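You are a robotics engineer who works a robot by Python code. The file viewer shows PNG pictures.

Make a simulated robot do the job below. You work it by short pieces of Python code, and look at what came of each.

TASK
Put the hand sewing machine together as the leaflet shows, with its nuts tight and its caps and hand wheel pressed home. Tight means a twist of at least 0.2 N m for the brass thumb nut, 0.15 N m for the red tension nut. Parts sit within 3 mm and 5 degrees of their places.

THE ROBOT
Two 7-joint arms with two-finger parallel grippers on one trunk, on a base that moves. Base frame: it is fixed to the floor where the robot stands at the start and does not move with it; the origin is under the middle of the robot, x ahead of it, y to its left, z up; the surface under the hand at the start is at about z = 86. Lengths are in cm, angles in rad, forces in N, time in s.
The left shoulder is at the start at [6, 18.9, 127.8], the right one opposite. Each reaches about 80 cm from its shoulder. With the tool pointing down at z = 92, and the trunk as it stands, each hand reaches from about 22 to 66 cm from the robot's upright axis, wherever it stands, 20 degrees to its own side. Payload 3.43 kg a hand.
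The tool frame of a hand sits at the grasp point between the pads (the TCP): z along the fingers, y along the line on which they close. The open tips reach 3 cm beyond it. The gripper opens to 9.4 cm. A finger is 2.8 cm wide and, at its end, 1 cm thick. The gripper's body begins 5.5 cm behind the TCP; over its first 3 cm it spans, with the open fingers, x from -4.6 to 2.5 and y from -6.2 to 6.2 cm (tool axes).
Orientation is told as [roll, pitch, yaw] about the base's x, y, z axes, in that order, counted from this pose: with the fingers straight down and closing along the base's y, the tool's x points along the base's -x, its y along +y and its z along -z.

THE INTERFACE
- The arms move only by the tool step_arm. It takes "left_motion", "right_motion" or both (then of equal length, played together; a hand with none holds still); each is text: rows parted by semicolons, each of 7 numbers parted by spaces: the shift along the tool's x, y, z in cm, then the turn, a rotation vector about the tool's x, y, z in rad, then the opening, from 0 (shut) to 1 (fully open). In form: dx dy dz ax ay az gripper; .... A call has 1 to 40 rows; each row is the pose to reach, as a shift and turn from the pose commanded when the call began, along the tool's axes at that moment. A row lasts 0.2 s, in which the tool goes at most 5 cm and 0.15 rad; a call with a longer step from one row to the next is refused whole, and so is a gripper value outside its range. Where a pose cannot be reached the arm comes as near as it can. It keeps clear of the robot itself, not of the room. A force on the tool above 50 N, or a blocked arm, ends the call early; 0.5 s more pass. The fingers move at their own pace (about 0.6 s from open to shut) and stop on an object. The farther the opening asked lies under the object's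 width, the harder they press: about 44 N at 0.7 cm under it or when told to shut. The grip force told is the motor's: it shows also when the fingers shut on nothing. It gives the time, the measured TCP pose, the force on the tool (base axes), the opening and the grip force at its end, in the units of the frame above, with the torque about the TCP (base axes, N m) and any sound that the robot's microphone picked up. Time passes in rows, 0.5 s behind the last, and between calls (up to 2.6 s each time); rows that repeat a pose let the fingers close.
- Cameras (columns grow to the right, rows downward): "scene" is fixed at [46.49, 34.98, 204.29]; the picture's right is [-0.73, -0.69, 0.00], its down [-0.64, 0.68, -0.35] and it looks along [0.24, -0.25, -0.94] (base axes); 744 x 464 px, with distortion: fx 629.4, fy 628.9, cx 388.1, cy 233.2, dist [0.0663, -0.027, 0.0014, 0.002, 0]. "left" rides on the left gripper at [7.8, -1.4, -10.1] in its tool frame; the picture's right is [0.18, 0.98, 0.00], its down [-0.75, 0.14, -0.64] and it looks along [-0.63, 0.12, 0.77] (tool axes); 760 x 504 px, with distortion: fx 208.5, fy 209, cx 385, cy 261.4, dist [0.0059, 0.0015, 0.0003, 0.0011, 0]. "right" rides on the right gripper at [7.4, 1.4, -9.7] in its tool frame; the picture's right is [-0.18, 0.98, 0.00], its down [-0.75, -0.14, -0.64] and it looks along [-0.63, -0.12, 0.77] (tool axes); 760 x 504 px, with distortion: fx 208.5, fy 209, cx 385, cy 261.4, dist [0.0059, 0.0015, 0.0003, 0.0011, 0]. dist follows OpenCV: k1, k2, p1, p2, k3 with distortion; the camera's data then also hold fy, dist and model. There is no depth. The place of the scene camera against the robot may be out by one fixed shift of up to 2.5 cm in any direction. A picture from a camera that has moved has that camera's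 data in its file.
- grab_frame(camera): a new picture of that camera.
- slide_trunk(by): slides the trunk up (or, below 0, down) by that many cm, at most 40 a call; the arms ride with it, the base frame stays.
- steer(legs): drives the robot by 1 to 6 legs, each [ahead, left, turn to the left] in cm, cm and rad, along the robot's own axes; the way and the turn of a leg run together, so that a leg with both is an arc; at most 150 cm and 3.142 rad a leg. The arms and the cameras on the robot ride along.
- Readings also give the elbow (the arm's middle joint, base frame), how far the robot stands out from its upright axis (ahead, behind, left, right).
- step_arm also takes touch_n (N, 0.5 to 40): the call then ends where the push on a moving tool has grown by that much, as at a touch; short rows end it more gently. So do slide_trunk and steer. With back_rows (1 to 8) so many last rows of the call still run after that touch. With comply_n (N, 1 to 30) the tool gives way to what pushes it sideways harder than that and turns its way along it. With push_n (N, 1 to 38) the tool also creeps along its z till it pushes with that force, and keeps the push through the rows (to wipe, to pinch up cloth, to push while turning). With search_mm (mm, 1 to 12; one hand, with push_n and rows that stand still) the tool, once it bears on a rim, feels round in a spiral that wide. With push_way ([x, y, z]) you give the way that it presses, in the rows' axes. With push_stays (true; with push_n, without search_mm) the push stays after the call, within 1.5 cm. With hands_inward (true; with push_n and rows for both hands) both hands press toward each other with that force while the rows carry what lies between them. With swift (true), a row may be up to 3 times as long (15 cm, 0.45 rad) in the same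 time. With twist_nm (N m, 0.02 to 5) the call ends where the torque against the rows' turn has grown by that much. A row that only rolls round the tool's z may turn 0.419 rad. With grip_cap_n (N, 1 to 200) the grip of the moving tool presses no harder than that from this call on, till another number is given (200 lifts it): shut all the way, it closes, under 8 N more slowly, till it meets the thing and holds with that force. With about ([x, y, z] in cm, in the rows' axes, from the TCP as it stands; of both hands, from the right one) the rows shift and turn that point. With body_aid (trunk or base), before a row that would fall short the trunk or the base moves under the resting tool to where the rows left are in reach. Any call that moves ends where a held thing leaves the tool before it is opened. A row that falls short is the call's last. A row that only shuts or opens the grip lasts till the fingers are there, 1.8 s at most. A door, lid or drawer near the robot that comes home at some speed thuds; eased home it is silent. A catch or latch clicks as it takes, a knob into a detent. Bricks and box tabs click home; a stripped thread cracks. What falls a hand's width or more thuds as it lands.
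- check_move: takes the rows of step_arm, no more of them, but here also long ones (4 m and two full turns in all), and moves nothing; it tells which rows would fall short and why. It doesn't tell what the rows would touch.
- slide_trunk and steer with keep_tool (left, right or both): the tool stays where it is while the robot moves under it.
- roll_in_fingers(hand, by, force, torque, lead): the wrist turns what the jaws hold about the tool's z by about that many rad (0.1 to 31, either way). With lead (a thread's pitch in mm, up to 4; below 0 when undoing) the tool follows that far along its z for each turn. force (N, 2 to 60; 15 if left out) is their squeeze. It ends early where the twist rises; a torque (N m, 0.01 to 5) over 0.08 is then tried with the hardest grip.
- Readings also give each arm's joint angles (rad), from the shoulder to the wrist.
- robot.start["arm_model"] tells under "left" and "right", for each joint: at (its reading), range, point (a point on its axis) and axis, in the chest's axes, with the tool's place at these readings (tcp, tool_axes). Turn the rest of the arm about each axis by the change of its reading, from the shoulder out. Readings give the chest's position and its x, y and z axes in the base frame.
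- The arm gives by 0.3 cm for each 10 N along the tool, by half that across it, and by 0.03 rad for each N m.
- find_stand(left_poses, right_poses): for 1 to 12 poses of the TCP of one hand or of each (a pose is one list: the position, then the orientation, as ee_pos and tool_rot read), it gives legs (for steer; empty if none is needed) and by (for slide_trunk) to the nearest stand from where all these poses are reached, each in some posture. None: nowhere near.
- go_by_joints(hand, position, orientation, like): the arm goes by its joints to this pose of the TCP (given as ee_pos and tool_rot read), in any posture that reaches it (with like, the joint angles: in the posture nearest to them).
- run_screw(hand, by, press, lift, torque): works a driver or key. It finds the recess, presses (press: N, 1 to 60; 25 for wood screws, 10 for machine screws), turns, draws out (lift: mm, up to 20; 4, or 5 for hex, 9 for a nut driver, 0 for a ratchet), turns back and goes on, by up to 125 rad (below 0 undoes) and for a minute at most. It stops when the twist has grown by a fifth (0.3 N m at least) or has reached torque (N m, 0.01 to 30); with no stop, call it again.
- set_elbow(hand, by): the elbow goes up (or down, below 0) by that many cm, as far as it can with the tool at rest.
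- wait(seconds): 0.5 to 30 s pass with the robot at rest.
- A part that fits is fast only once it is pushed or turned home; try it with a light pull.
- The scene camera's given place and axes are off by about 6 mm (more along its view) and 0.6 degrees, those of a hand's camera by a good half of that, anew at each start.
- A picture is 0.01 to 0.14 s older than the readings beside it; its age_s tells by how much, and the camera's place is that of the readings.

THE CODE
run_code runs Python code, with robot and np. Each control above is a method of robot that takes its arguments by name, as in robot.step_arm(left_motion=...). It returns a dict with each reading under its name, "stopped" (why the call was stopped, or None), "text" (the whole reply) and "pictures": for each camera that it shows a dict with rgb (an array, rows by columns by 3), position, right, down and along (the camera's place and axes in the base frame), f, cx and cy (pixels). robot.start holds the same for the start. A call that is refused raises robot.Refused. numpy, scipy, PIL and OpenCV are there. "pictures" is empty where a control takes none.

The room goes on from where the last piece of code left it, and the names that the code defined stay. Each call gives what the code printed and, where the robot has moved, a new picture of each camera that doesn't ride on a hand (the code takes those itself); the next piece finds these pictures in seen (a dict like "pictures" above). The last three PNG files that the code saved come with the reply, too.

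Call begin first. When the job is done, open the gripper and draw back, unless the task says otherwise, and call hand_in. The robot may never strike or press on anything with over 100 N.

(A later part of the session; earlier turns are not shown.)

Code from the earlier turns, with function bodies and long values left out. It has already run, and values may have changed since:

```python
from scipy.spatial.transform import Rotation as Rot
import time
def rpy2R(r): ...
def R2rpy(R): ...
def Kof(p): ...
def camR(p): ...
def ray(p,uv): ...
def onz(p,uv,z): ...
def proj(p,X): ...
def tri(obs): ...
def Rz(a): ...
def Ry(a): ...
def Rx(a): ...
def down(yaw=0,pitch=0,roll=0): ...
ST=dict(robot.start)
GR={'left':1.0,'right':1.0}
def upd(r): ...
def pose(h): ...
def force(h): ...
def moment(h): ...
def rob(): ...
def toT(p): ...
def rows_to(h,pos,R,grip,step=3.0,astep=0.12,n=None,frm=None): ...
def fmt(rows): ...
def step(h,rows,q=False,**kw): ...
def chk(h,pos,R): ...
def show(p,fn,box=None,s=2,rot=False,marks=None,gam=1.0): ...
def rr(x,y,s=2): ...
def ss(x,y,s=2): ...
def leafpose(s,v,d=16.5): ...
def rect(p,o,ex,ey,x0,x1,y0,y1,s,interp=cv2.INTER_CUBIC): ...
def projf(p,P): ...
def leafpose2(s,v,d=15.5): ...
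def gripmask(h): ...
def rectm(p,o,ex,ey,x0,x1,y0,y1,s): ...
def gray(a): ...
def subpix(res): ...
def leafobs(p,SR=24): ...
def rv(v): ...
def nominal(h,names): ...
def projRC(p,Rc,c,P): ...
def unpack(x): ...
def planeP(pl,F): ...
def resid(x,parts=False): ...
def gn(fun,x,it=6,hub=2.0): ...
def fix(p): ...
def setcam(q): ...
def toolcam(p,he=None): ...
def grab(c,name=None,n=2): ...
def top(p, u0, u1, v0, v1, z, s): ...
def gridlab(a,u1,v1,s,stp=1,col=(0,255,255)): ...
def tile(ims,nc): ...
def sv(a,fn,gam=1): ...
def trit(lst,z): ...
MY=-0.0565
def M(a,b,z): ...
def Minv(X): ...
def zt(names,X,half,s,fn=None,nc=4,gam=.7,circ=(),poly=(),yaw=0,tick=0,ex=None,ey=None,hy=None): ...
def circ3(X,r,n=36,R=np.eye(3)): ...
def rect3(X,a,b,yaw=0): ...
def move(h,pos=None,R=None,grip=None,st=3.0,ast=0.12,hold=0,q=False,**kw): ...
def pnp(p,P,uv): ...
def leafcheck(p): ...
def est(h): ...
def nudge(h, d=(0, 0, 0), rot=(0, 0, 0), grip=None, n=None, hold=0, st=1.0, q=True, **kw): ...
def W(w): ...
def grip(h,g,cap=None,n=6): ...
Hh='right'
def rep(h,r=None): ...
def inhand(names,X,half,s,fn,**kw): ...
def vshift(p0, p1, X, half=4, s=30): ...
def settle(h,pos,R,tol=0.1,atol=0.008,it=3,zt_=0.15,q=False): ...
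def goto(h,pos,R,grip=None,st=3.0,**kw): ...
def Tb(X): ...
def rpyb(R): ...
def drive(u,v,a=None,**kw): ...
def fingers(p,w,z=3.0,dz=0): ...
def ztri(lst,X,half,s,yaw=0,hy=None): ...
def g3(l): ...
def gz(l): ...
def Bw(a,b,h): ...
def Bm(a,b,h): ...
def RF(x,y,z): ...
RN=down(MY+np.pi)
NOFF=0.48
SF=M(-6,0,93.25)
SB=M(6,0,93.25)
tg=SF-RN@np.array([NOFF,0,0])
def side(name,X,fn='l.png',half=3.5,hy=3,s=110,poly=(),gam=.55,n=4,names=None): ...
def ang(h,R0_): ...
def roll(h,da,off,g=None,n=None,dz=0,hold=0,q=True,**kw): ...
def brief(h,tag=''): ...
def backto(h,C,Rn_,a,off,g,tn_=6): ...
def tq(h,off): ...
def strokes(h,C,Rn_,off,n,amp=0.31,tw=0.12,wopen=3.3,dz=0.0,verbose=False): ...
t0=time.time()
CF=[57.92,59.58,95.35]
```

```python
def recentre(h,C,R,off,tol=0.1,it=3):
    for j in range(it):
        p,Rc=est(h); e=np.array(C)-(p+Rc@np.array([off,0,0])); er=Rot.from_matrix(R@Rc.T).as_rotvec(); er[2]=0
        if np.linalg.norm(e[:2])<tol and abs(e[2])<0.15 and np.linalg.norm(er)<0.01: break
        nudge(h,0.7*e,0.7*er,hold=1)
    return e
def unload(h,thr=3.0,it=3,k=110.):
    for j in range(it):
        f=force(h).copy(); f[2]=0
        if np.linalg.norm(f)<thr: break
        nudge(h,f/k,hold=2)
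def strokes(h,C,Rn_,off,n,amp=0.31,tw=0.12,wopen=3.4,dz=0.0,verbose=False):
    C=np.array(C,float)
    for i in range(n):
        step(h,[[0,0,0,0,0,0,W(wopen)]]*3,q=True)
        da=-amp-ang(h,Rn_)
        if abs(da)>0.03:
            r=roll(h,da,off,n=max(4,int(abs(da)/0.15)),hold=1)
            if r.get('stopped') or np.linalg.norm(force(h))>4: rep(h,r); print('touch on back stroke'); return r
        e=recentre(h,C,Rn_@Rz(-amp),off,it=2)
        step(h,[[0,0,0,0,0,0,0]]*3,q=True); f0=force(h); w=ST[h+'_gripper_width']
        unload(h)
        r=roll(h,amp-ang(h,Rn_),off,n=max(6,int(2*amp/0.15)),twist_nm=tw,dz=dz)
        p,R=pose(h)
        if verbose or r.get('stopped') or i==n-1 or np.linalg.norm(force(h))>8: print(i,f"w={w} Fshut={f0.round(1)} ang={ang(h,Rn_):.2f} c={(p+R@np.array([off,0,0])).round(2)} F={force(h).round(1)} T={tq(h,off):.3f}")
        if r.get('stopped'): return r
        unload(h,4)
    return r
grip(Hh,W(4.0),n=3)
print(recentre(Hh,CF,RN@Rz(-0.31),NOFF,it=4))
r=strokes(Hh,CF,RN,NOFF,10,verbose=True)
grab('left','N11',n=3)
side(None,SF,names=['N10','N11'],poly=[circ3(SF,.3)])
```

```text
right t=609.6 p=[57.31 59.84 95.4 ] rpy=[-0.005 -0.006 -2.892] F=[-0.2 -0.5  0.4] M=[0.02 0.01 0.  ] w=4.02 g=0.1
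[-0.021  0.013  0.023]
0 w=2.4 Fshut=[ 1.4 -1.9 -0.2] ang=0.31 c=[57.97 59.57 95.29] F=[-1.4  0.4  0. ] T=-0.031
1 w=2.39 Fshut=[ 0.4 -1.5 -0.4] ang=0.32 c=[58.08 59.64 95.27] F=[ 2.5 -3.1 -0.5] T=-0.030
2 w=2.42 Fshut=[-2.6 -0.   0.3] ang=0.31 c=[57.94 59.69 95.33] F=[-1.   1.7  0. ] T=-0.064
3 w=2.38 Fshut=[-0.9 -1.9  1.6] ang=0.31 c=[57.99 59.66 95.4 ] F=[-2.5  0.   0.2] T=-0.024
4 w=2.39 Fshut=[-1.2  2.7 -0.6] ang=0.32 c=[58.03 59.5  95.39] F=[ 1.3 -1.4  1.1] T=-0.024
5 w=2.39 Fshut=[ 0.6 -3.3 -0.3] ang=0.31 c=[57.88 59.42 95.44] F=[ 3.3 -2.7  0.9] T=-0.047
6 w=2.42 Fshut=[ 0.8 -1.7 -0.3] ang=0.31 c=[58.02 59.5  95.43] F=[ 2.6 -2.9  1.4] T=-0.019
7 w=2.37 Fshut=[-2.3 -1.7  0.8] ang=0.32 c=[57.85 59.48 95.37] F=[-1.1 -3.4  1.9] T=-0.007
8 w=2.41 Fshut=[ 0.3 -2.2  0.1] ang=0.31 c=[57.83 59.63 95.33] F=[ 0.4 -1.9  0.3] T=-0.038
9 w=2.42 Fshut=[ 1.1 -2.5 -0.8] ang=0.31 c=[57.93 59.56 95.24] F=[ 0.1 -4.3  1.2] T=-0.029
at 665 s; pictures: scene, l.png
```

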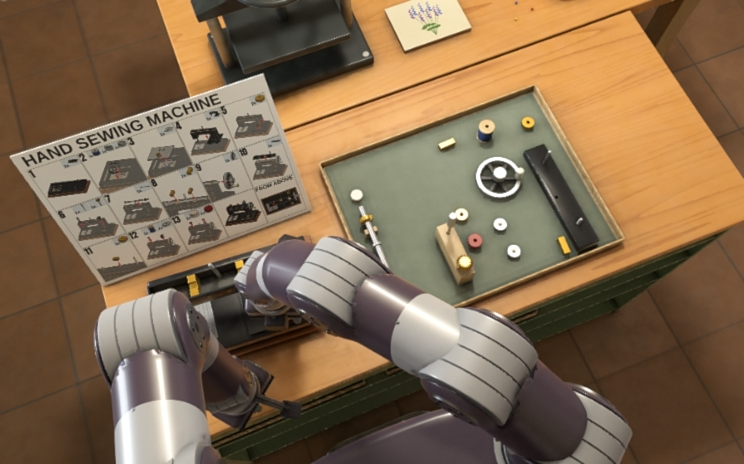

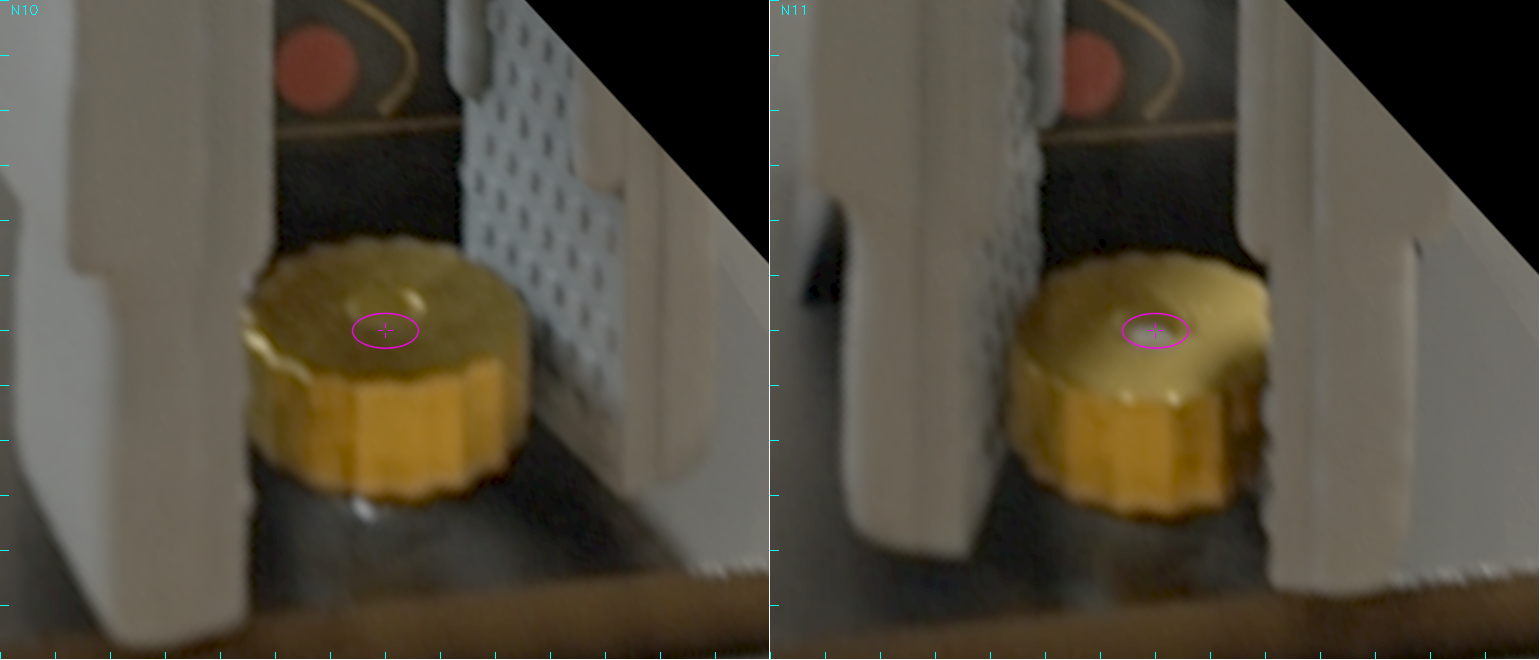

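```python
CF=[57.92,59.56,95.25]
r=strokes(Hh,CF,RN,NOFF,16,verbose=True); rep(Hh)
grab('left','N12',n=3)
side(None,SF,names=['N11','N12'],poly=[circ3(SF,.3)])
```

```text
0 w=2.41 Fshut=[ 0.7 -1.8 -0.4] ang=0.31 c=[57.97 59.55 95.16] F=[ 3.9 -3.6  0.6] T=-0.059
1 w=2.43 Fshut=[-1.4  2.7  0.4] ang=0.32 c=[57.99 59.58 95.29] F=[ 0.5 -0.5  0.7] T=-0.022
2 w=2.41 Fshut=[1.2 0.3 1.9] ang=0.32 c=[57.97 59.49 95.45] F=[1.7 1.7 0.2] T=-0.039
3 w=2.38 Fshut=[1.1 0.1 1.6] ang=0.31 c=[58.02 59.5  95.45] F=[ 0.2 -0.8  0.5] T=-0.053
4 w=2.39 Fshut=[-2.6  2.1 -0.8] ang=0.31 c=[57.94 59.62 95.41] F=[ 0.2 -2.7  4.6] T=-0.032
5 w=2.39 Fshut=[-2.3 -1.3  2.5] ang=0.31 c=[57.91 59.59 95.26] F=[-2.   0.2 -0.2] T=-0.002
6 w=2.42 Fshut=[-1.7  2.3  1.5] ang=0.31 c=[57.92 59.44 95.42] F=[-2.2  0.5 -0.4] T=-0.022
7 w=2.39 Fshut=[ 1.  -1.7  0.9] ang=0.31 c=[58.   59.59 95.38] F=[-0.3 -2.7  1.4] T=-0.023
8 w=2.41 Fshut=[-1.3  1.1  0.3] ang=0.31 c=[58.02 59.59 95.16] F=[-1.8 -0.6  4.2] T=-0.026
9 w=2.39 Fshut=[-2.  -1.3  0.3] ang=0.31 c=[57.91 59.59 95.14] F=[1.  0.8 0. ] T=0.005
10 w=2.42 Fshut=[ 1.  -2.6 -0.8] ang=0.31 c=[57.9  59.65 95.41] F=[ 0.3 -2.5  1.6] T=-0.031
11 w=2.39 Fshut=[ 0.8 -3.1  0.9] ang=0.31 c=[58.02 59.54 95.48] F=[-0.4 -2.   2.2] T=-0.040
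12 w=2.44 Fshut=[-1.9  3.2  1.2] ang=0.31 c=[57.91 59.56 95.31] F=[-1.9  0.3  1.7] T=-0.042
13 w=2.41 Fshut=[ 1.7 -0.2  1.6] ang=0.32 c=[58.09 59.51 95.36] F=[-3.1  0.1  1.9] T=-0.005
14 w=2.39 Fshut=[1.7 0.8 1. ] ang=0.31 c=[58.13 59.5  95.38] F=[ 1.1 -2.6  1.6] T=-0.030
15 w=2.41 Fshut=[-2.3  2.5  1.2] ang=0.31 c=[58.02 59.6  95.3 ] F=[1.6 2.4 1.5] T=-0.066
right t=759.5 p=[57.57 59.77 95.3 ] rpy=[-0.002 -0.002  2.775] F=[1.6 2.4 1.5] M=[ 0.   -0.01  0.08] w=2.41 g=25.4
at 759 s; pictures: scene, l.png
```

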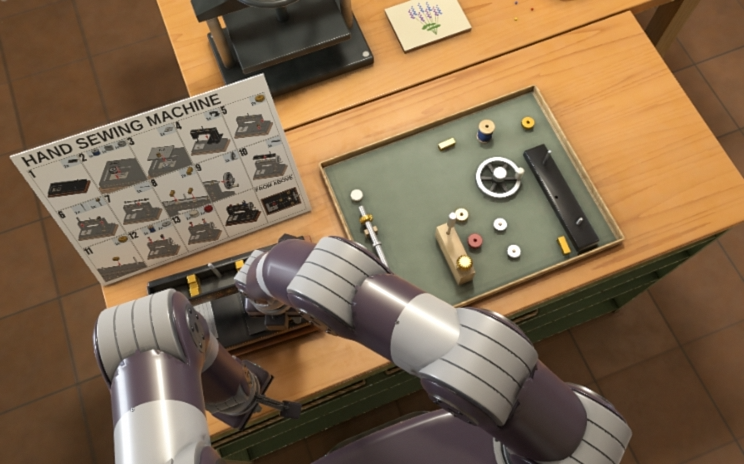

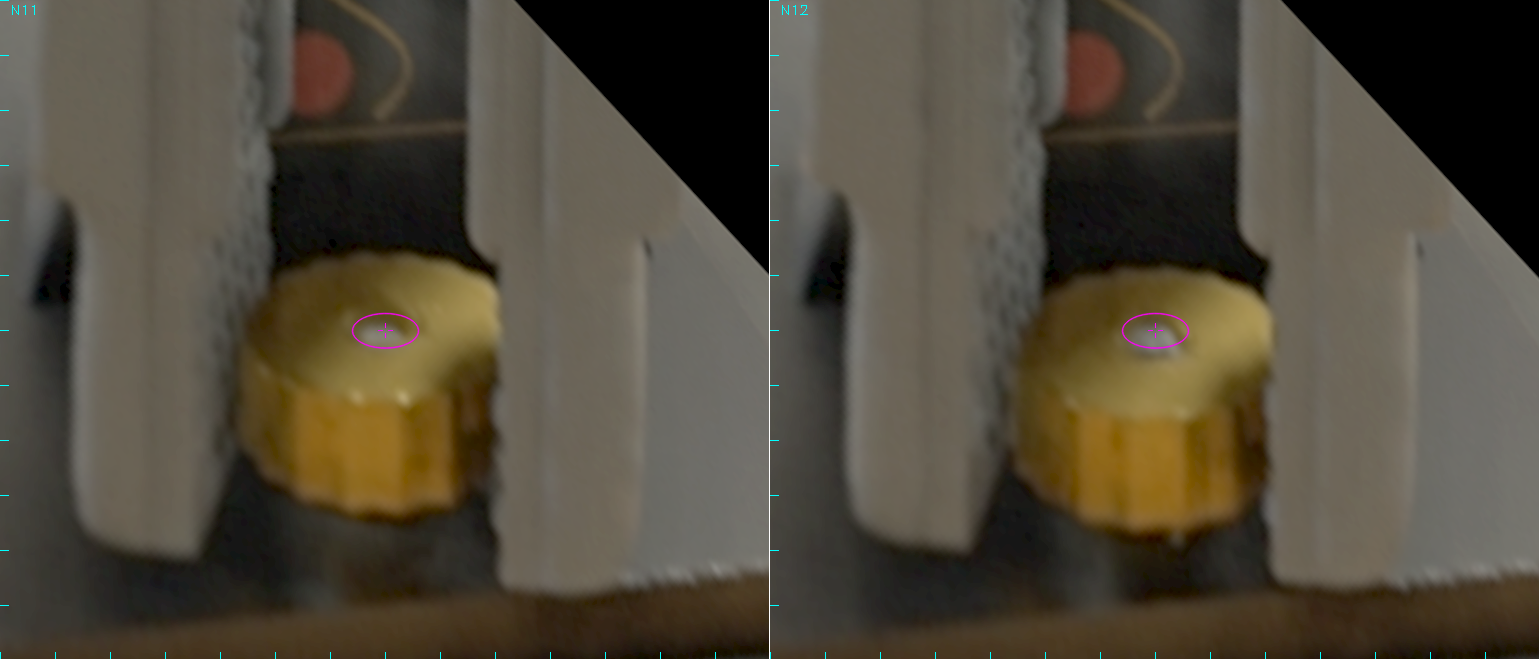

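```python
CF=[57.94,59.56,95.2]
r=strokes(Hh,CF,RN,NOFF,18,verbose=True); rep(Hh)
grab('left','N13',n=3)
side(None,SF,names=['N12','N13'],poly=[circ3(SF,.3)])
```

```text
right t=765.4 p=[57.36 59.54 95.39] rpy=[ 0.    -0.004 -3.116] F=[ 1.4 -1.9  1.6] M=[ 0.04 -0.04 -0.1 ] w=2.41 g=29.4 | stopped in row 3 (right hand): the torque grew by the amount asked; the commanded pose is now the measured one
0 w=2.41 Fshut=[ 0.6 -2.5  2. ] ang=-0.08 c=[57.84 59.55 95.39] F=[ 1.4 -1.9  1.6] T=0.091
right t=765.4 p=[57.36 59.54 95.39] rpy=[ 0.    -0.004 -3.116] F=[ 1.4 -1.9  1.6] M=[ 0.04 -0.04 -0.1 ] w=2.41 g=29.4
at 765 s; pictures: scene, l.png
```

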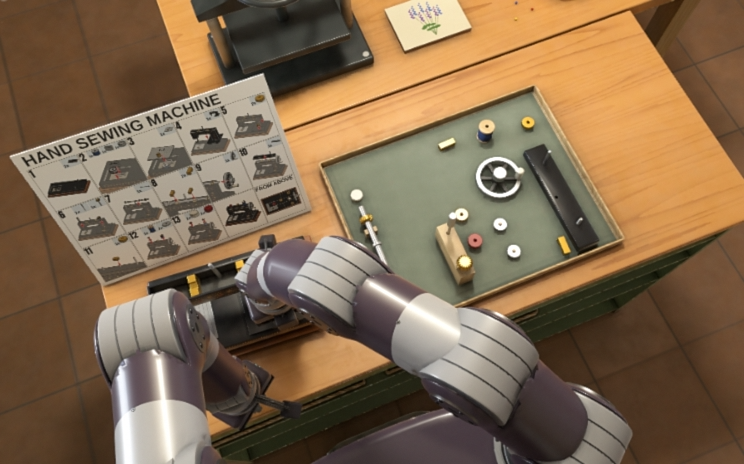

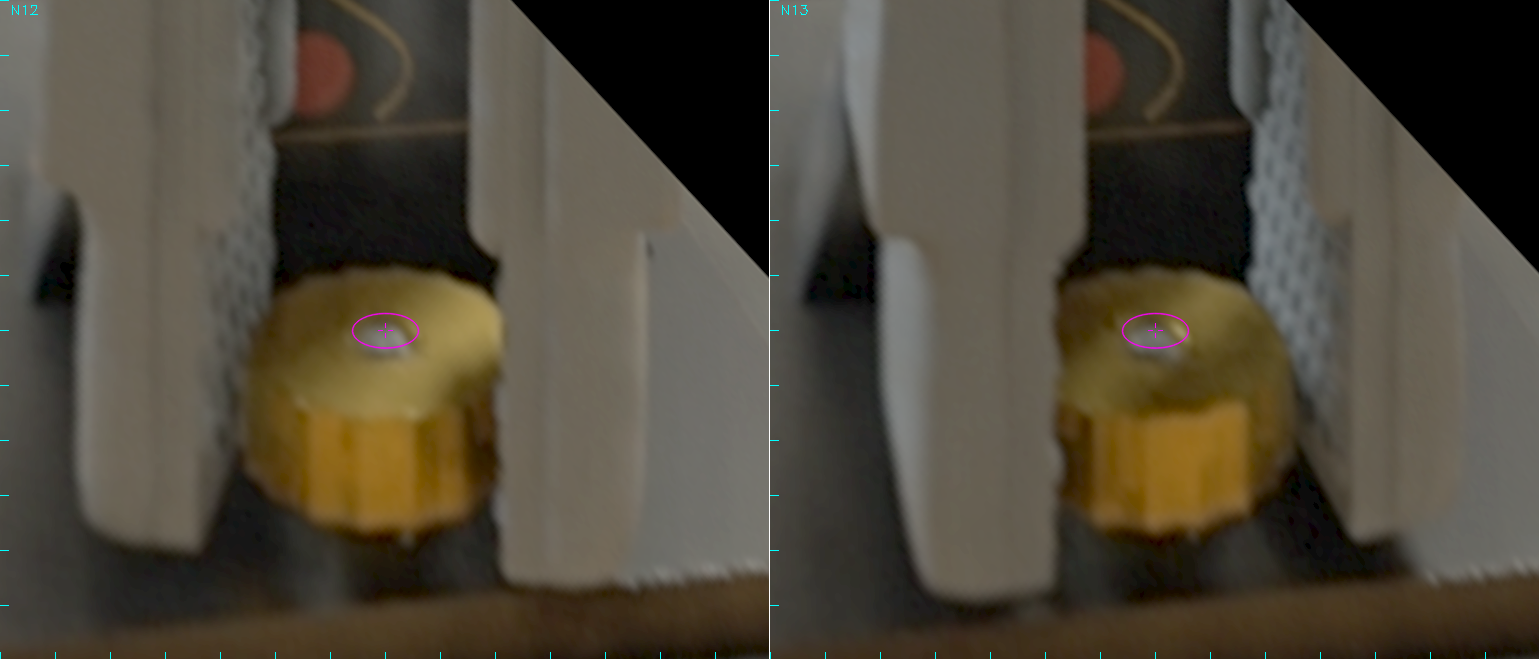

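```python
def tighten(h,C,Rn_,off,goal,amp=0.31,da=0.04,maxn=40):
    for i in range(maxn):
        if ang(h,Rn_)>amp-da/2:
            step(h,[[0,0,0,0,0,0,W(3.5)]]*3,q=True); roll(h,-amp-ang(h,Rn_),off,n=5,hold=1)
            recentre(h,C,Rn_@Rz(-amp),off); step(h,[[0,0,0,0,0,0,0]]*4,q=True); unload(h); print('regrip')
        r=roll(h,da,off,n=2,hold=2); T=-tq(h,off)
        print(f"ang={ang(h,Rn_):.3f} T={T:.3f} F={force(h).round(1)} w={ST[h+'_gripper_width']} g={ST[h+'_grip_force']}",[l for l in r['text'].split('\n') if 'sound' in l or 'heard' in l])
        if T>goal: return T
        unload(h,5)
step(Hh,[[0,0,0,0,0,0,0]]*3,grip_cap_n=200)
T=tighten(Hh,CF,RN,NOFF,0.32,maxn=14)
```

```text
right t=766.0 p=[57.35 59.53 95.39] rpy=[ 0.    -0.002 -3.113] F=[ 1.  -3.2  1.8] M=[-0.01 -0.06  0.03] w=2.38 g=42.9
ang=-0.048 T=0.093 F=[ 1.4 -2.8  1. ] w=2.38 g=43.1 []
ang=-0.003 T=0.096 F=[ 1.  -1.3  2.1] w=2.38 g=42.9 []
ang=0.031 T=0.108 F=[ 3.1 -3.9  1.2] w=2.38 g=43.1 []
ang=0.072 T=0.116 F=[-2.9 -0.9 -0.9] w=2.38 g=42.9 []
ang=0.109 T=0.172 F=[-3.4 -1.9  0.7] w=2.38 g=43.3 []
ang=0.155 T=0.122 F=[ 0.8 -2.8  0.4] w=2.38 g=43.1 []
ang=0.190 T=0.082 F=[ 0.2 -2.7  0.4] w=2.38 g=43.2 []
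ang=0.231 T=0.099 F=[-2.6 -1.2  0.7] w=2.38 g=43.3 []
ang=0.270 T=0.161 F=[-2.5 -1.5  0.4] w=2.38 g=43.6 []
ang=0.311 T=0.119 F=[-0.2  0.4  0.7] w=2.38 g=42.9 []
regrip
ang=-0.272 T=0.168 F=[-1.4  2.3  2.1] w=2.4 g=43.7 []
ang=-0.230 T=0.137 F=[0.8 0.7 2. ] w=2.4 g=43.8 []
ang=-0.194 T=0.097 F=[-0.9  2.6  0.4] w=2.4 g=43.8 []
ang=-0.151 T=0.137 F=[-1.8  0.6  1.4] w=2.4 g=44.2 []
at 784 s; pictures: scene
```

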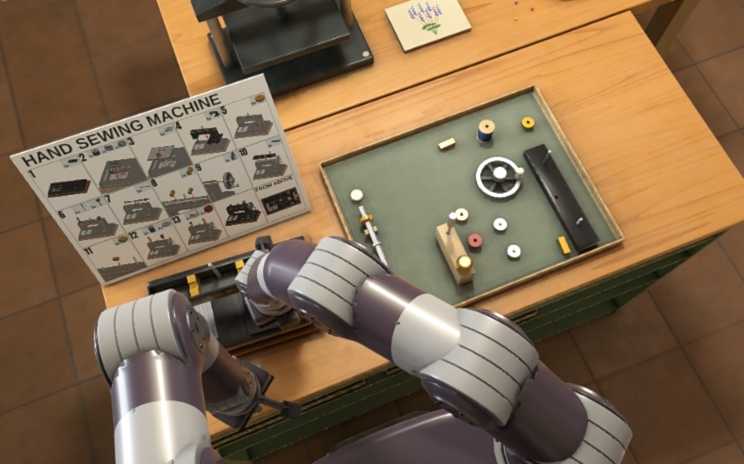

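```python
grab('left','N14',n=3)
r=roll(Hh,0.15,NOFF,n=5,twist_nm=0.25,q=False); print(ang(Hh,RN),tq(Hh,NOFF))
grab('left','N15',n=3)
r=roll(Hh,0.15,NOFF,n=5,twist_nm=0.25,q=False); print(ang(Hh,RN),tq(Hh,NOFF))
grab('left','N16',n=3)
r=roll(Hh,0.15,NOFF,n=5,twist_nm=0.25,q=False); print(ang(Hh,RN),tq(Hh,NOFF))
grab('left','N17',n=3)
zt(['N14','N15','N16','N17'],[SF[0],SF[1],93.05],2,130,'l.png',tick=.5,nc=2,gam=.6)
```

```text
right t=785.5 p=[57.37 59.49 95.29] rpy=[ 0.    -0.001  3.09 ] F=[-2.1  0.9  0.9] M=[ 0.05 -0.02  0.21] w=2.4 g=44.1
-0.0049073460012612575 -0.20631007294375328
right t=786.7 p=[57.32 59.66 95.17] rpy=[-0.001  0.003  2.943] F=[1.  0.6 0.9] M=[0.01 0.   0.26] w=2.4 g=43.7
0.14209103509951734 -0.25612400040789524
right t=788.0 p=[57.35 59.72 95.17] rpy=[-0.001  0.003  2.79 ] F=[-1.7  3.7  1.4] M=[ 0.05 -0.02  0.28] w=2.4 g=43.8
0.29509090696327234 -0.26571911673878235
at 788 s; pictures: scene, l.png
```

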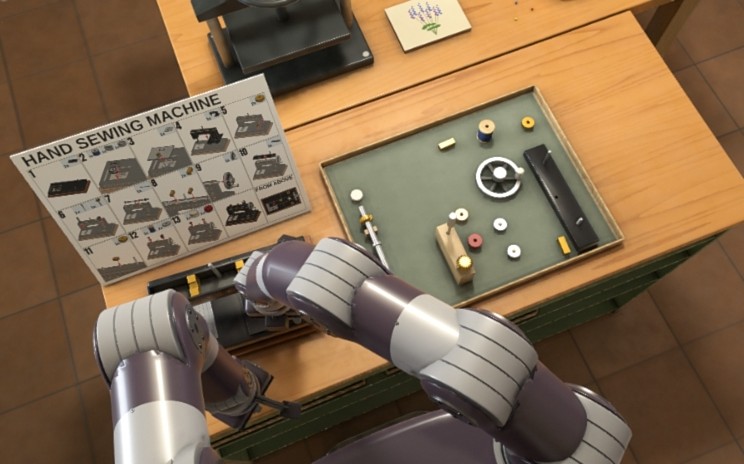

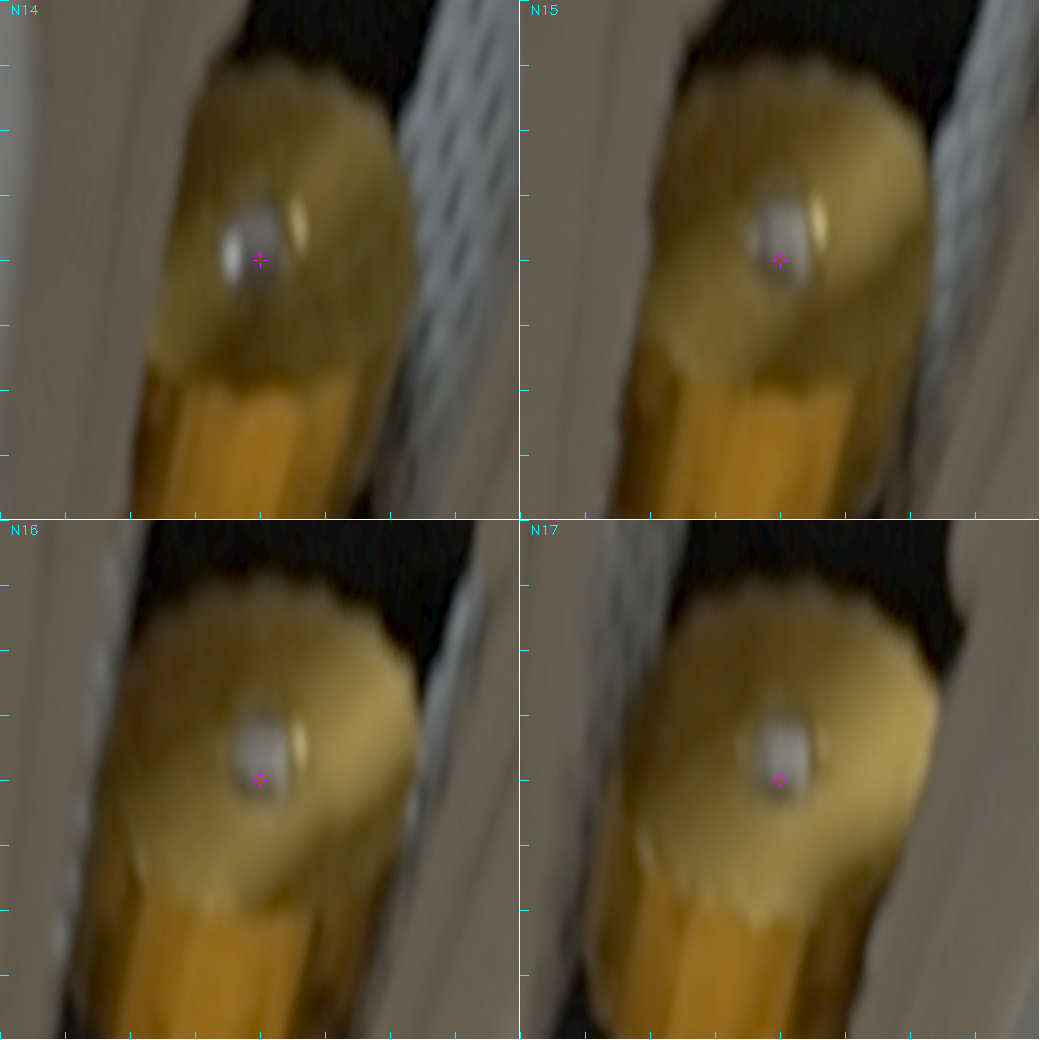

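```python
def tighten(h,C,Rn_,off,goal,amp=0.31,da=0.15,maxn=20):
    for i in range(maxn):
        if ang(h,Rn_)>amp-da*0.7:
            step(h,[[0,0,0,0,0,0,W(3.5)]]*3,q=True); roll(h,-amp-ang(h,Rn_),off,n=max(5,int(amp/0.07)),hold=1)
            recentre(h,C,Rn_@Rz(-amp),off); step(h,[[0,0,0,0,0,0,0]]*4,q=True); unload(h); print('regrip')
        r=roll(h,da,off,n=5,twist_nm=goal+0.15); T=-tq(h,off)
        print(f"ang={ang(h,Rn_):.3f} T={T:.3f} F={force(h).round(1)} w={ST[h+'_gripper_width']} g={ST[h+'_grip_force']}",[l for l in r['text'].split('\n') if 'sound' in l or 'heard' in l or 'stopped' in l])
        if T>goal or r.get('stopped'): return T
        unload(h,5)
T=tighten(Hh,CF,RN,NOFF,0.30,maxn=4)
grip(Hh,W(3.8),n=3)
roll(Hh,-ang(Hh,RN),NOFF,n=4)
nudge(Hh,Rz(MY)@[-0.3,0,3],q=True)
side('N18',SF,poly=[circ3(SF,.3)])
move(Hh,M(-7.5,0,112),RN,q=False)
```

```text
regrip
ang=-0.177 T=0.240 F=[1.7 0.2 0.6] w=2.37 g=43.8 []
ang=-0.025 T=0.290 F=[ 0.4 -2.2  0. ] w=2.37 g=43.7 []
ang=0.126 T=0.292 F=[-0.  -4.6  0.2] w=2.37 g=44.0 []
ang=0.271 T=0.393 F=[ 0.6 -3.1 -3.5] w=2.37 g=43.9 []
right t=799.8 p=[57.53 59.72 95.27] rpy=[0.003 0.003 2.798] F=[-0.6 -0.5 -0.2] M=[-0.    0.01 -0.03] w=3.78 g=0.1
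right t=803.6 p=[ 56.45  59.31 111.87] rpy=[-0.002  0.001  3.085] F=[ 0.6 -0.1  0.4] M=[-0.02  0.02  0.  ] w=3.78 g=0.1
at 804 s; pictures: scene, l.png
```

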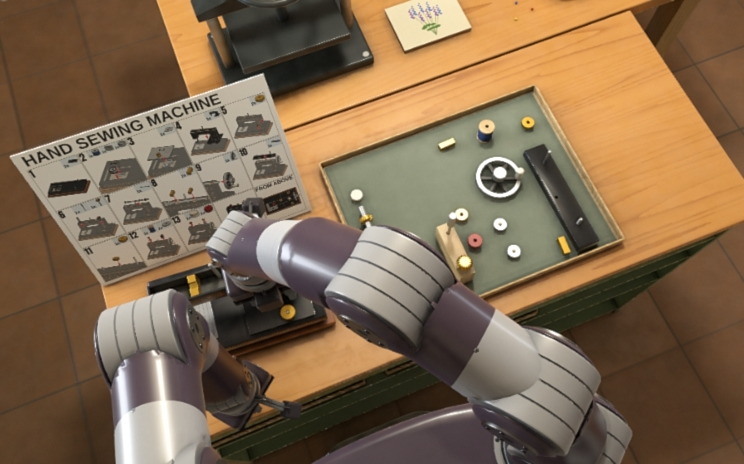

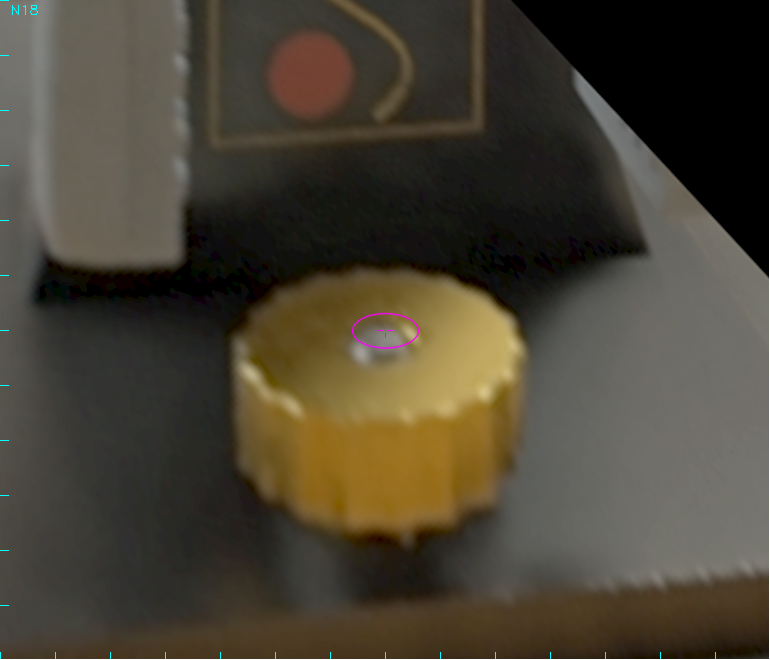

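```python
move('left',[42,80,100],down(0.3),q=True); move('left',[44,88,118],down(0),q=True)
move(Hh,[54,48,116],down(1.6),q=True); move(Hh,[58,36,114],down(0),q=True)
X=np.array([65.69,21.98,87.7]); Rg=down(-np.pi/2)
tg=X-Rg@np.array([0.5,0,0])
move(Hh,[tg[0]+1,tg[1]-1,110],Rg,grip=W(4.0),q=True)
move(Hh,[tg[0],tg[1],97],Rg,st=2,q=True)
move(Hh,[tg[0],tg[1],91.4],Rg,st=0.5,touch_n=4,q=True); settle(Hh,[tg[0],tg[1],91.4],Rg,tol=0.08)
nudge(Hh,[0,0,-1.7],st=0.2,touch_n=3,hold=1,q=False)
grip(Hh,0,cap=30,n=8)
pg=grab(Hh,'N20',n=3); print(pg['tcp'])
nudge(Hh,[0,0,4],q=False)
p=grab(Hh,'N21',n=3)
zn=pg['tcp'][2]-87.7
inhand(['N20','N21'],[0.5,0,zn],2.2,130,'a.png',circ=[1.3,.32],tick=.5)
```

```text
settled(0) err [-0.045 -0.002  0.017] [-0.003  0.001 -0.003]
right t=823.4 p=[65.62 21.48 89.73] rpy=[-0.001 -0.002 -1.573] F=[0.1 0.  0.2] M=[ 0.01 -0.   -0.02] w=3.98 g=0.1
right t=825.8 p=[65.59 21.49 89.74] rpy=[-0.002 -0.002 -1.573] F=[ 0.6 -0.3  1.6] M=[ 0.05 -0.01 -0.01] w=2.39 g=29.4
[65.584 21.349 89.692]
right t=827.2 p=[65.57 21.45 93.77] rpy=[-0.002 -0.002 -1.575] F=[-0.1 -0.7 -0.9] M=[-0.02 -0.04 -0.01] w=2.39 g=29.4
at 827 s; pictures: scene, a.png
```

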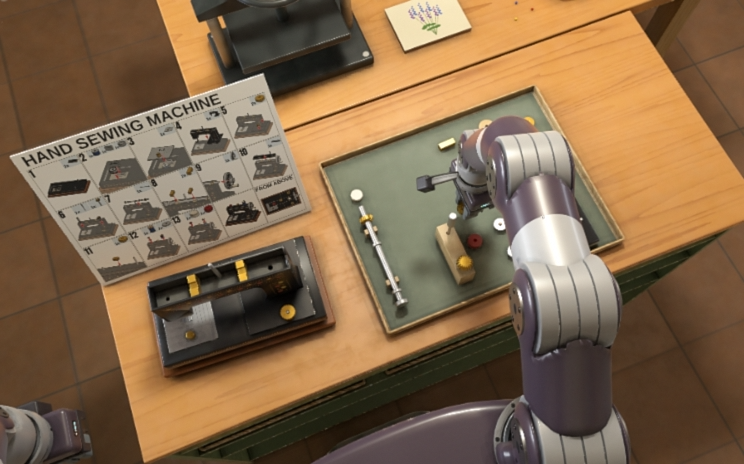

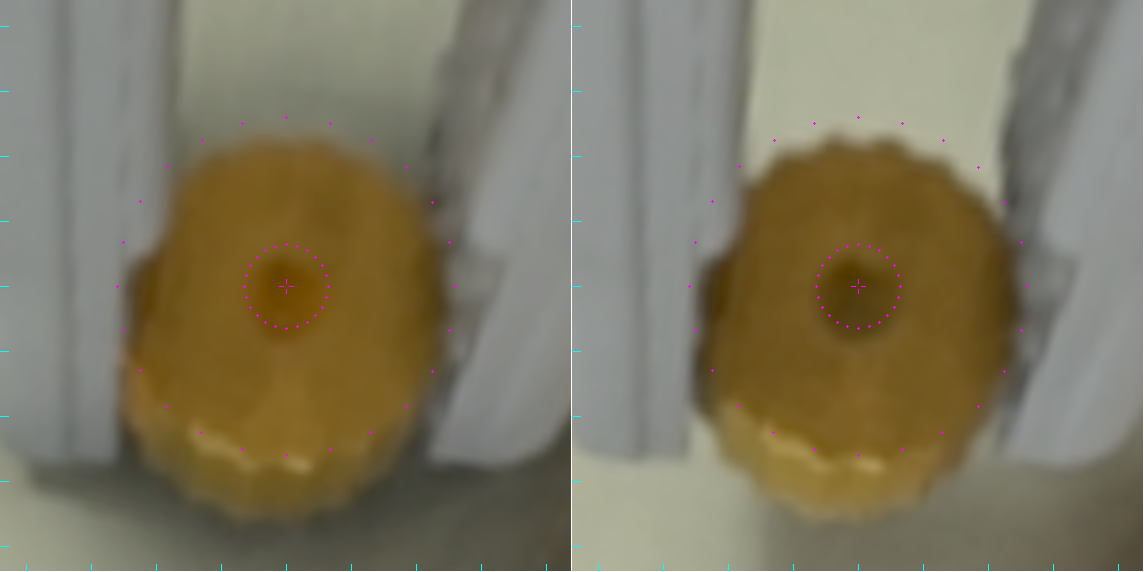

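```python
p0,_=pose(Hh)
move(Hh,[p0[0],p0[1],108],Rg,q=True)
move(Hh,[62,32,116],down(-0.3),q=True)
drive(16.5,66)
NOFF=0.62; RN=down(MY)
tg=SB-RN@np.array([NOFF,0,0])
move(Hh,[tg[0]+1,tg[1],116],RN,q=True)
goto(Hh,[tg[0]+2.5,tg[1],106],RN,st=2)
p=grab(Hh,'N22',n=3)
zt(['N22'],SB,1.5,130,'a.png',circ=[.3],tick=.5,yaw=MY)
show(p,'r.png',box=(250,0,550,250),s=3,rot=True,gam=.6,marks=[SB])
print(ST['right_joint angles'])
```

```text
robot [16.069 66.06  -0.002] None [50.3, 25.6, 42.0, 26.0]
right t=835.7 p=[ 71.37  58.48 115.63] rpy=[ 0.004 -0.008 -0.059] F=[ 0.   0.2 -0.1] M=[-0.02  0.01 -0.02] w=2.39 g=29.6 | right hand out of reach, approached as far as the arm can: row 1 (row 1: joint 6 at its end (1 is at the shoulder); short by 1.8 cm and 0.017 rad)
Traceback (most recent call last):
  File "code80", line 9, in <module>
    goto(Hh,[tg[0]+2.5,tg[1],106],RN,st=2)
    ~~~~^^^^^^^^^^^^^^^^^^^^^^^^^^^^^^^^^^
  File "code31", line 12, in goto
    move(h,pos,R,grip,st=st,q=True,hold=2); return settle(h,pos,R,**kw)
    ~~~~^^^^^^^^^^^^^^^^^^^^^^^^^^^^^^^^^^
  File "code21", line 11, in move
    rep(h,r); raise RuntimeError(f'fell short {p1-pos} {ea:.3f} {ST[h+"_joint angles"]}')
              ^^^^^^^^^^^^^^^^^^^^^^^^^^^^^^^^^^^^^^^^^^^^^^^^^^^^^^^^^^^^^^^^^^^^^^^^^^^
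RuntimeError: fell short [-1.66 -0.37  9.63] 0.009 [-0.234, 0.766, 0.155, 1.232, 0.002, 0.979, 0.293]
at 836 s; pictures: scene
```

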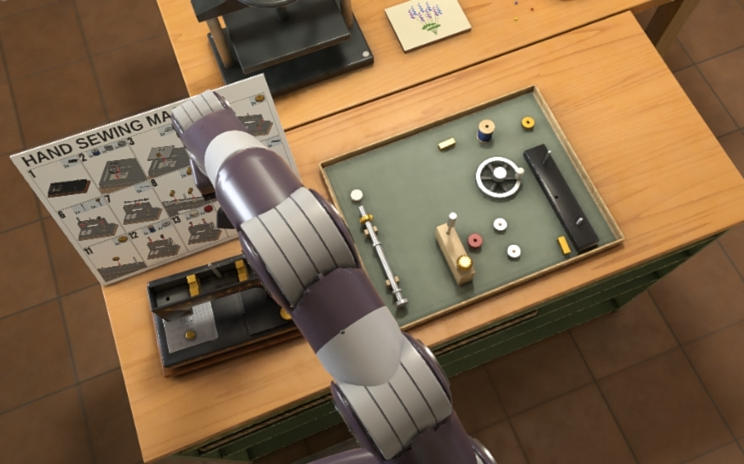

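```python
goto(Hh,[tg[0],tg[1],104],RN,st=1.5)
p=grab(Hh,'N22',n=3)
zt(['N22'],SB,1.5,130,'a.png',circ=[.3],tick=.5,yaw=MY)
show(p,'r.png',box=(250,0,550,250),s=3,rot=True,gam=.6,marks=[SB])
print(ST['right_joint angles'])
```

```text
settled(1) err [ 0.073 -0.001 -0.033] [ 0.001 -0.002  0.002]
[-0.243, 0.935, 0.253, 1.203, 0.002, 0.747, 0.297]
at 839 s; pictures: scene, a.png, r.png
```

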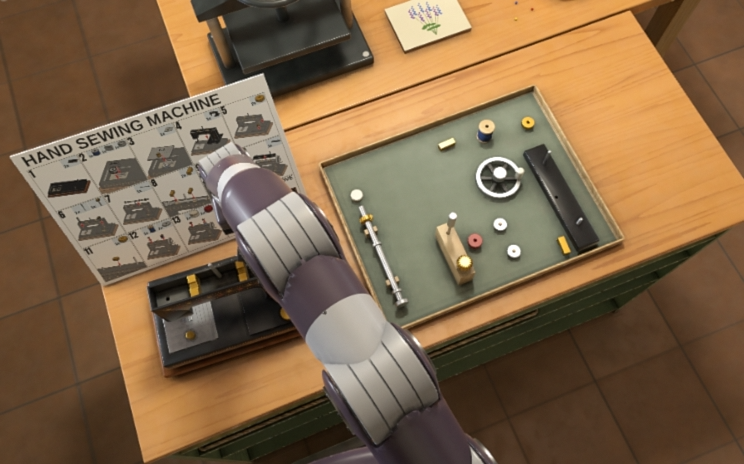

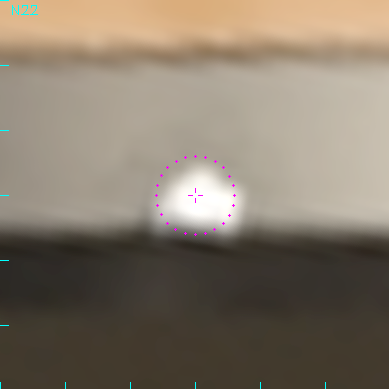

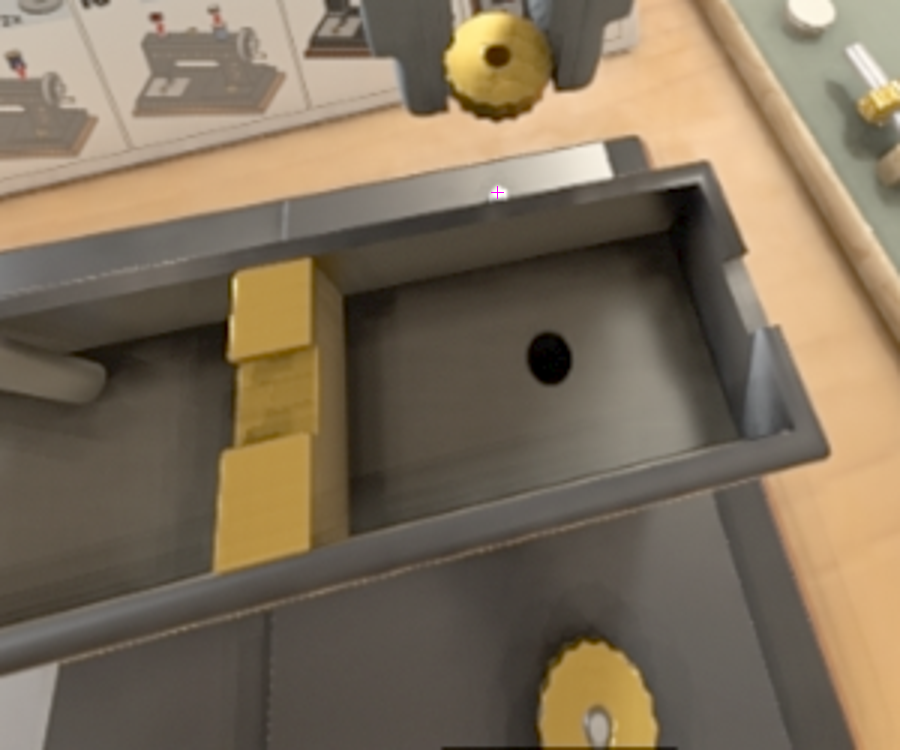

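```python
move(Hh,[tg[0],tg[1],97.1],RN,st=0.4,touch_n=4,q=True); settle(Hh,[tg[0],tg[1],97.1],RN,tol=0.07)
r=nudge(Hh,[0,0,-1.8],st=0.1,touch_n=3,q=False); print(est(Hh)[0]-tg)
r=step(Hh,[[0,0,0,0,0,0,0]]*5,push_n=5,search_mm=2); p,R=est(Hh); print(p-tg,p)
```

```text
settled(0) err [0.001 0.011 0.11 ] [-0.005  0.003 -0.004]
right t=846.8 p=[70.49 58.82 95.54] rpy=[-0.003  0.002 -0.06 ] F=[ 1.   1.1 -1.2] M=[ 0.03 -0.05  0.01] w=2.39 g=29.5 | stopped in row 18 (right hand): the force on the tool changed by as much as was asked; the commanded pose now lies on the row's line, as far along as the tool got
[ 0.03  -0.041  2.243]
right t=863.9 p=[70.52 58.81 95.5 ] rpy=[-0.002  0.015 -0.063] F=[2.1 6.7 3.1] M=[ 0.   -0.03 -0.06] w=2.39 g=28.5 | the right tool went since the first touch: [0.02, -0.03, -0.04]
[-0.033 -0.083  2.194] [70.497 58.763 95.444]
at 864 s; pictures: scene
```

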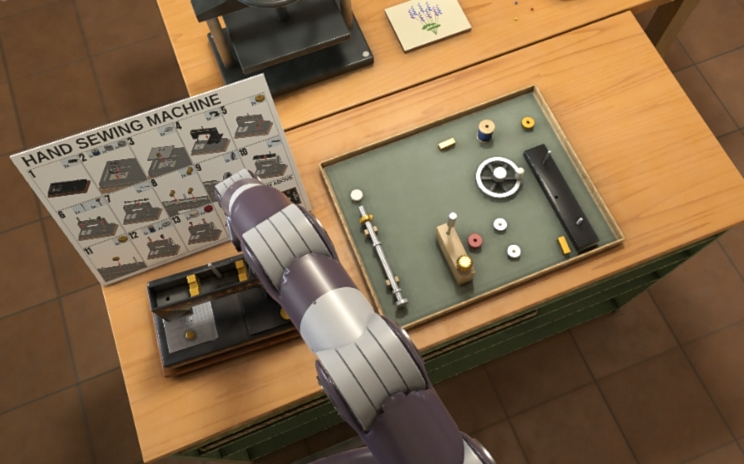

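```python
unload(Hh,2.5,it=4); rep(Hh)
nudge(Hh,rot=[0,-0.012,0],hold=1)
roll(Hh,0.31,NOFF,push_n=4,twist_nm=0.15); brief(Hh,'fwd')
CB=[69.90,58.87,95.35]
for i in range(3):
    step(Hh,[[0,0,0,0,0,0,W(3.4)]]*3,q=True)
    roll(Hh,-0.31-ang(Hh,RN),NOFF,n=4,hold=1); brief(Hh,'back')
    recentre(Hh,CB,RN@Rz(-0.31),NOFF)
    step(Hh,[[0,0,0,0,0,0,0]]*3,q=True); unload(Hh); brief(Hh,'shut')
    r=roll(Hh,0.62,NOFF,push_n=4,twist_nm=0.15); brief(Hh,'fwd')
    if r.get('stopped'): break
nudge(Hh,[0,0,0.3],st=0.1,touch_n=5,hold=1,q=False)
nudge(Hh,[0,0,-0.15],hold=1,q=False)
```

```text
right t=866.7 p=[70.52 58.8  95.5 ] rpy=[-0.002  0.013 -0.079] F=[1.5 0.1 2.7] M=[ 0.   -0.01 -0.03] w=2.39 g=28.3
fwd ang=0.33 c=[70.04 58.95 95.49] F=[-0.6  1.8  3. ] M=[ 0.037  0.062 -0.02 ] w=2.39
back ang=-0.32 c=[69.93 58.78 95.21] F=[ 0.2 -0.8  0.4] M=[-0.004  0.009  0.   ] w=3.4
shut ang=-0.31 c=[69.87 58.79 95.15] F=[-0.7  1.7 -0.3] M=[ 0.059  0.039 -0.02 ] w=2.37
fwd ang=0.31 c=[69.89 58.92 95.2 ] F=[-3.5  0.2  5.2] M=[-0.026  0.032  0.04 ] w=2.37
back ang=-0.31 c=[69.89 58.71 95.12] F=[-0.  -0.2 -0.2] M=[-0.009 -0.004  0.02 ] w=3.41
shut ang=-0.31 c=[69.98 58.92 95.46] F=[2.3 0.  2.6] M=[-0.009 -0.027 -0.01 ] w=2.39
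fwd ang=0.31 c=[70.   58.9  95.45] F=[ 1.4 -0.6  4. ] M=[0.009 0.027 0.01 ] w=2.39
back ang=-0.31 c=[69.96 58.82 95.3 ] F=[ 0.1 -0.   0.6] M=[0.005 0.036 0.01 ] w=3.39
shut ang=-0.31 c=[70.   58.84 95.25] F=[-2.3 -0.1 -0.5] M=[ 0.027 -0.009 -0.01 ] w=2.4
fwd ang=0.31 c=[69.89 58.76 95.21] F=[-1.1 -3.4  5.3] M=[-0.035  0.05   0.03 ] w=2.4
right t=887.8 p=[70.46 58.53 95.21] rpy=[ 0.001  0.002 -0.367] F=[-0.4 -3.2 -0.2] M=[-0.   -0.04  0.02] w=2.4 g=26.0
right t=888.3 p=[70.47 58.53 95.21] rpy=[ 0.001  0.004 -0.367] F=[-2.7 -3.9  0.4] M=[ 0.02 -0.04  0.03] w=2.4 g=26.4
at 888 s; pictures: scene
```

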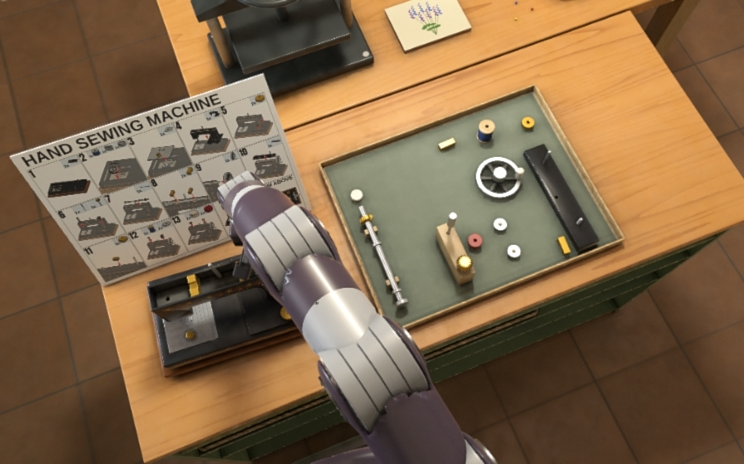

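```python
CB=[69.92,58.85,95.25]
r=strokes(Hh,CB,RN,NOFF,20,tw=0.14); rep(Hh)
```

```text
19 w=2.41 Fshut=[-0.5  1.8  1.8] ang=0.31 c=[69.94 58.87 95.41] F=[-0.2 -0.3 -0.1] T=0.012
right t=1004.0 p=[70.51 58.64 95.41] rpy=[ 0.001  0.002 -0.369] F=[-0.2 -0.3 -0.1] M=[ 0.02 -0.01 -0.01] w=2.41 g=26.1
at 1004 s; pictures: scene
```

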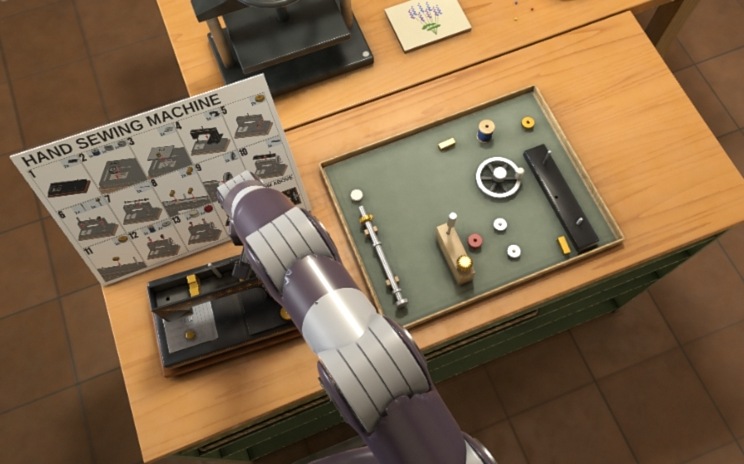

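```python
if not r.get('stopped'):
    r=strokes(Hh,CB,RN,NOFF,20,tw=0.14,verbose=True); rep(Hh)
```

```text
0 w=2.38 Fshut=[-2.5 -1.9  1.2] ang=0.31 c=[69.85 58.78 95.38] F=[-1.7  1.1  1.5] T=-0.042
1 w=2.43 Fshut=[1.4 0.8 1.1] ang=0.32 c=[69.94 58.84 95.38] F=[ 3.6 -0.6  1.2] T=-0.025
2 w=2.41 Fshut=[-2.4 -1.6  1.5] ang=0.31 c=[69.93 58.84 95.47] F=[ 1.6  2.2 -0.4] T=-0.026
3 w=2.41 Fshut=[-1.3  1.4  0.3] ang=0.31 c=[69.96 58.78 95.41] F=[-4.7  0.5  0.9] T=-0.023
4 w=2.41 Fshut=[-2.2 -1.2  1.6] ang=0.31 c=[69.89 58.82 95.41] F=[-0.9  1.9  2.8] T=0.011
5 w=2.41 Fshut=[-2.2 -2.5 -0.4] ang=0.31 c=[69.91 58.9  95.2 ] F=[ 0.8  0.4 -0.5] T=-0.024
6 w=2.39 Fshut=[ 1.6  1.1 -0.1] ang=0.31 c=[69.83 58.92 95.36] F=[-0.2 -0.1 -0.5] T=0.011
7 w=2.36 Fshut=[-2.8 -1.3  0. ] ang=0.31 c=[69.75 58.88 95.14] F=[ 0.3 -2.7  1.3] T=-0.005
8 w=2.43 Fshut=[ 1.2  0.6 -0.9] ang=0.31 c=[69.92 58.84 95.33] F=[-1.1 -2.4 -1.5] T=-0.014
9 w=2.42 Fshut=[-1.8  1.6 -0.5] ang=0.31 c=[69.94 58.87 95.36] F=[-1.3  0.   0.9] T=-0.027
10 w=2.42 Fshut=[-0.3 -3.8  1.6] ang=0.32 c=[69.88 58.68 95.37] F=[-0.1 -2.1  3.5] T=-0.008
11 w=2.38 Fshut=[-0.9  3.1  1.5] ang=0.31 c=[69.87 58.93 95.4 ] F=[-0.9 -1.1  1.1] T=-0.001
12 w=2.39 Fshut=[-0.1  1.7  0.5] ang=0.31 c=[70.04 58.77 95.28] F=[ 0.1 -2.1 -0.1] T=0.002
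13 w=2.41 Fshut=[ 0.4 -1.6  1.8] ang=0.32 c=[69.9  58.89 95.33] F=[ 3.6 -3.9 -0.7] T=-0.016
14 w=2.39 Fshut=[0.7 1.3 0.5] ang=0.31 c=[69.8  58.84 95.12] F=[ 3.  -3.9 -0.1] T=-0.064
15 w=2.38 Fshut=[2.1 1.  1.5] ang=0.31 c=[69.91 58.75 95.26] F=[ 1.8 -0.   1.6] T=-0.054
right t=1104.7 p=[70.44 58.72 94.95] rpy=[-0.002 -0.002 -0.353] F=[ 2.1  1.2 -0.6] M=[-0.02 -0.05 -0.09] w=2.4 g=29.8 | stopped in row 6 (right hand): the torque grew by the amount asked; the commanded pose is now the measured one
16 w=2.4 Fshut=[ 2.2  0.4 -0.4] ang=0.30 c=[69.86 58.94 94.95] F=[ 2.1  1.2 -0.6] T=0.079
right t=1104.7 p=[70.44 58.72 94.95] rpy=[-0.002 -0.002 -0.353] F=[ 2.1  1.2 -0.6] M=[-0.02 -0.05 -0.09] w=2.4 g=29.8
at 1105 s; pictures: scene
```

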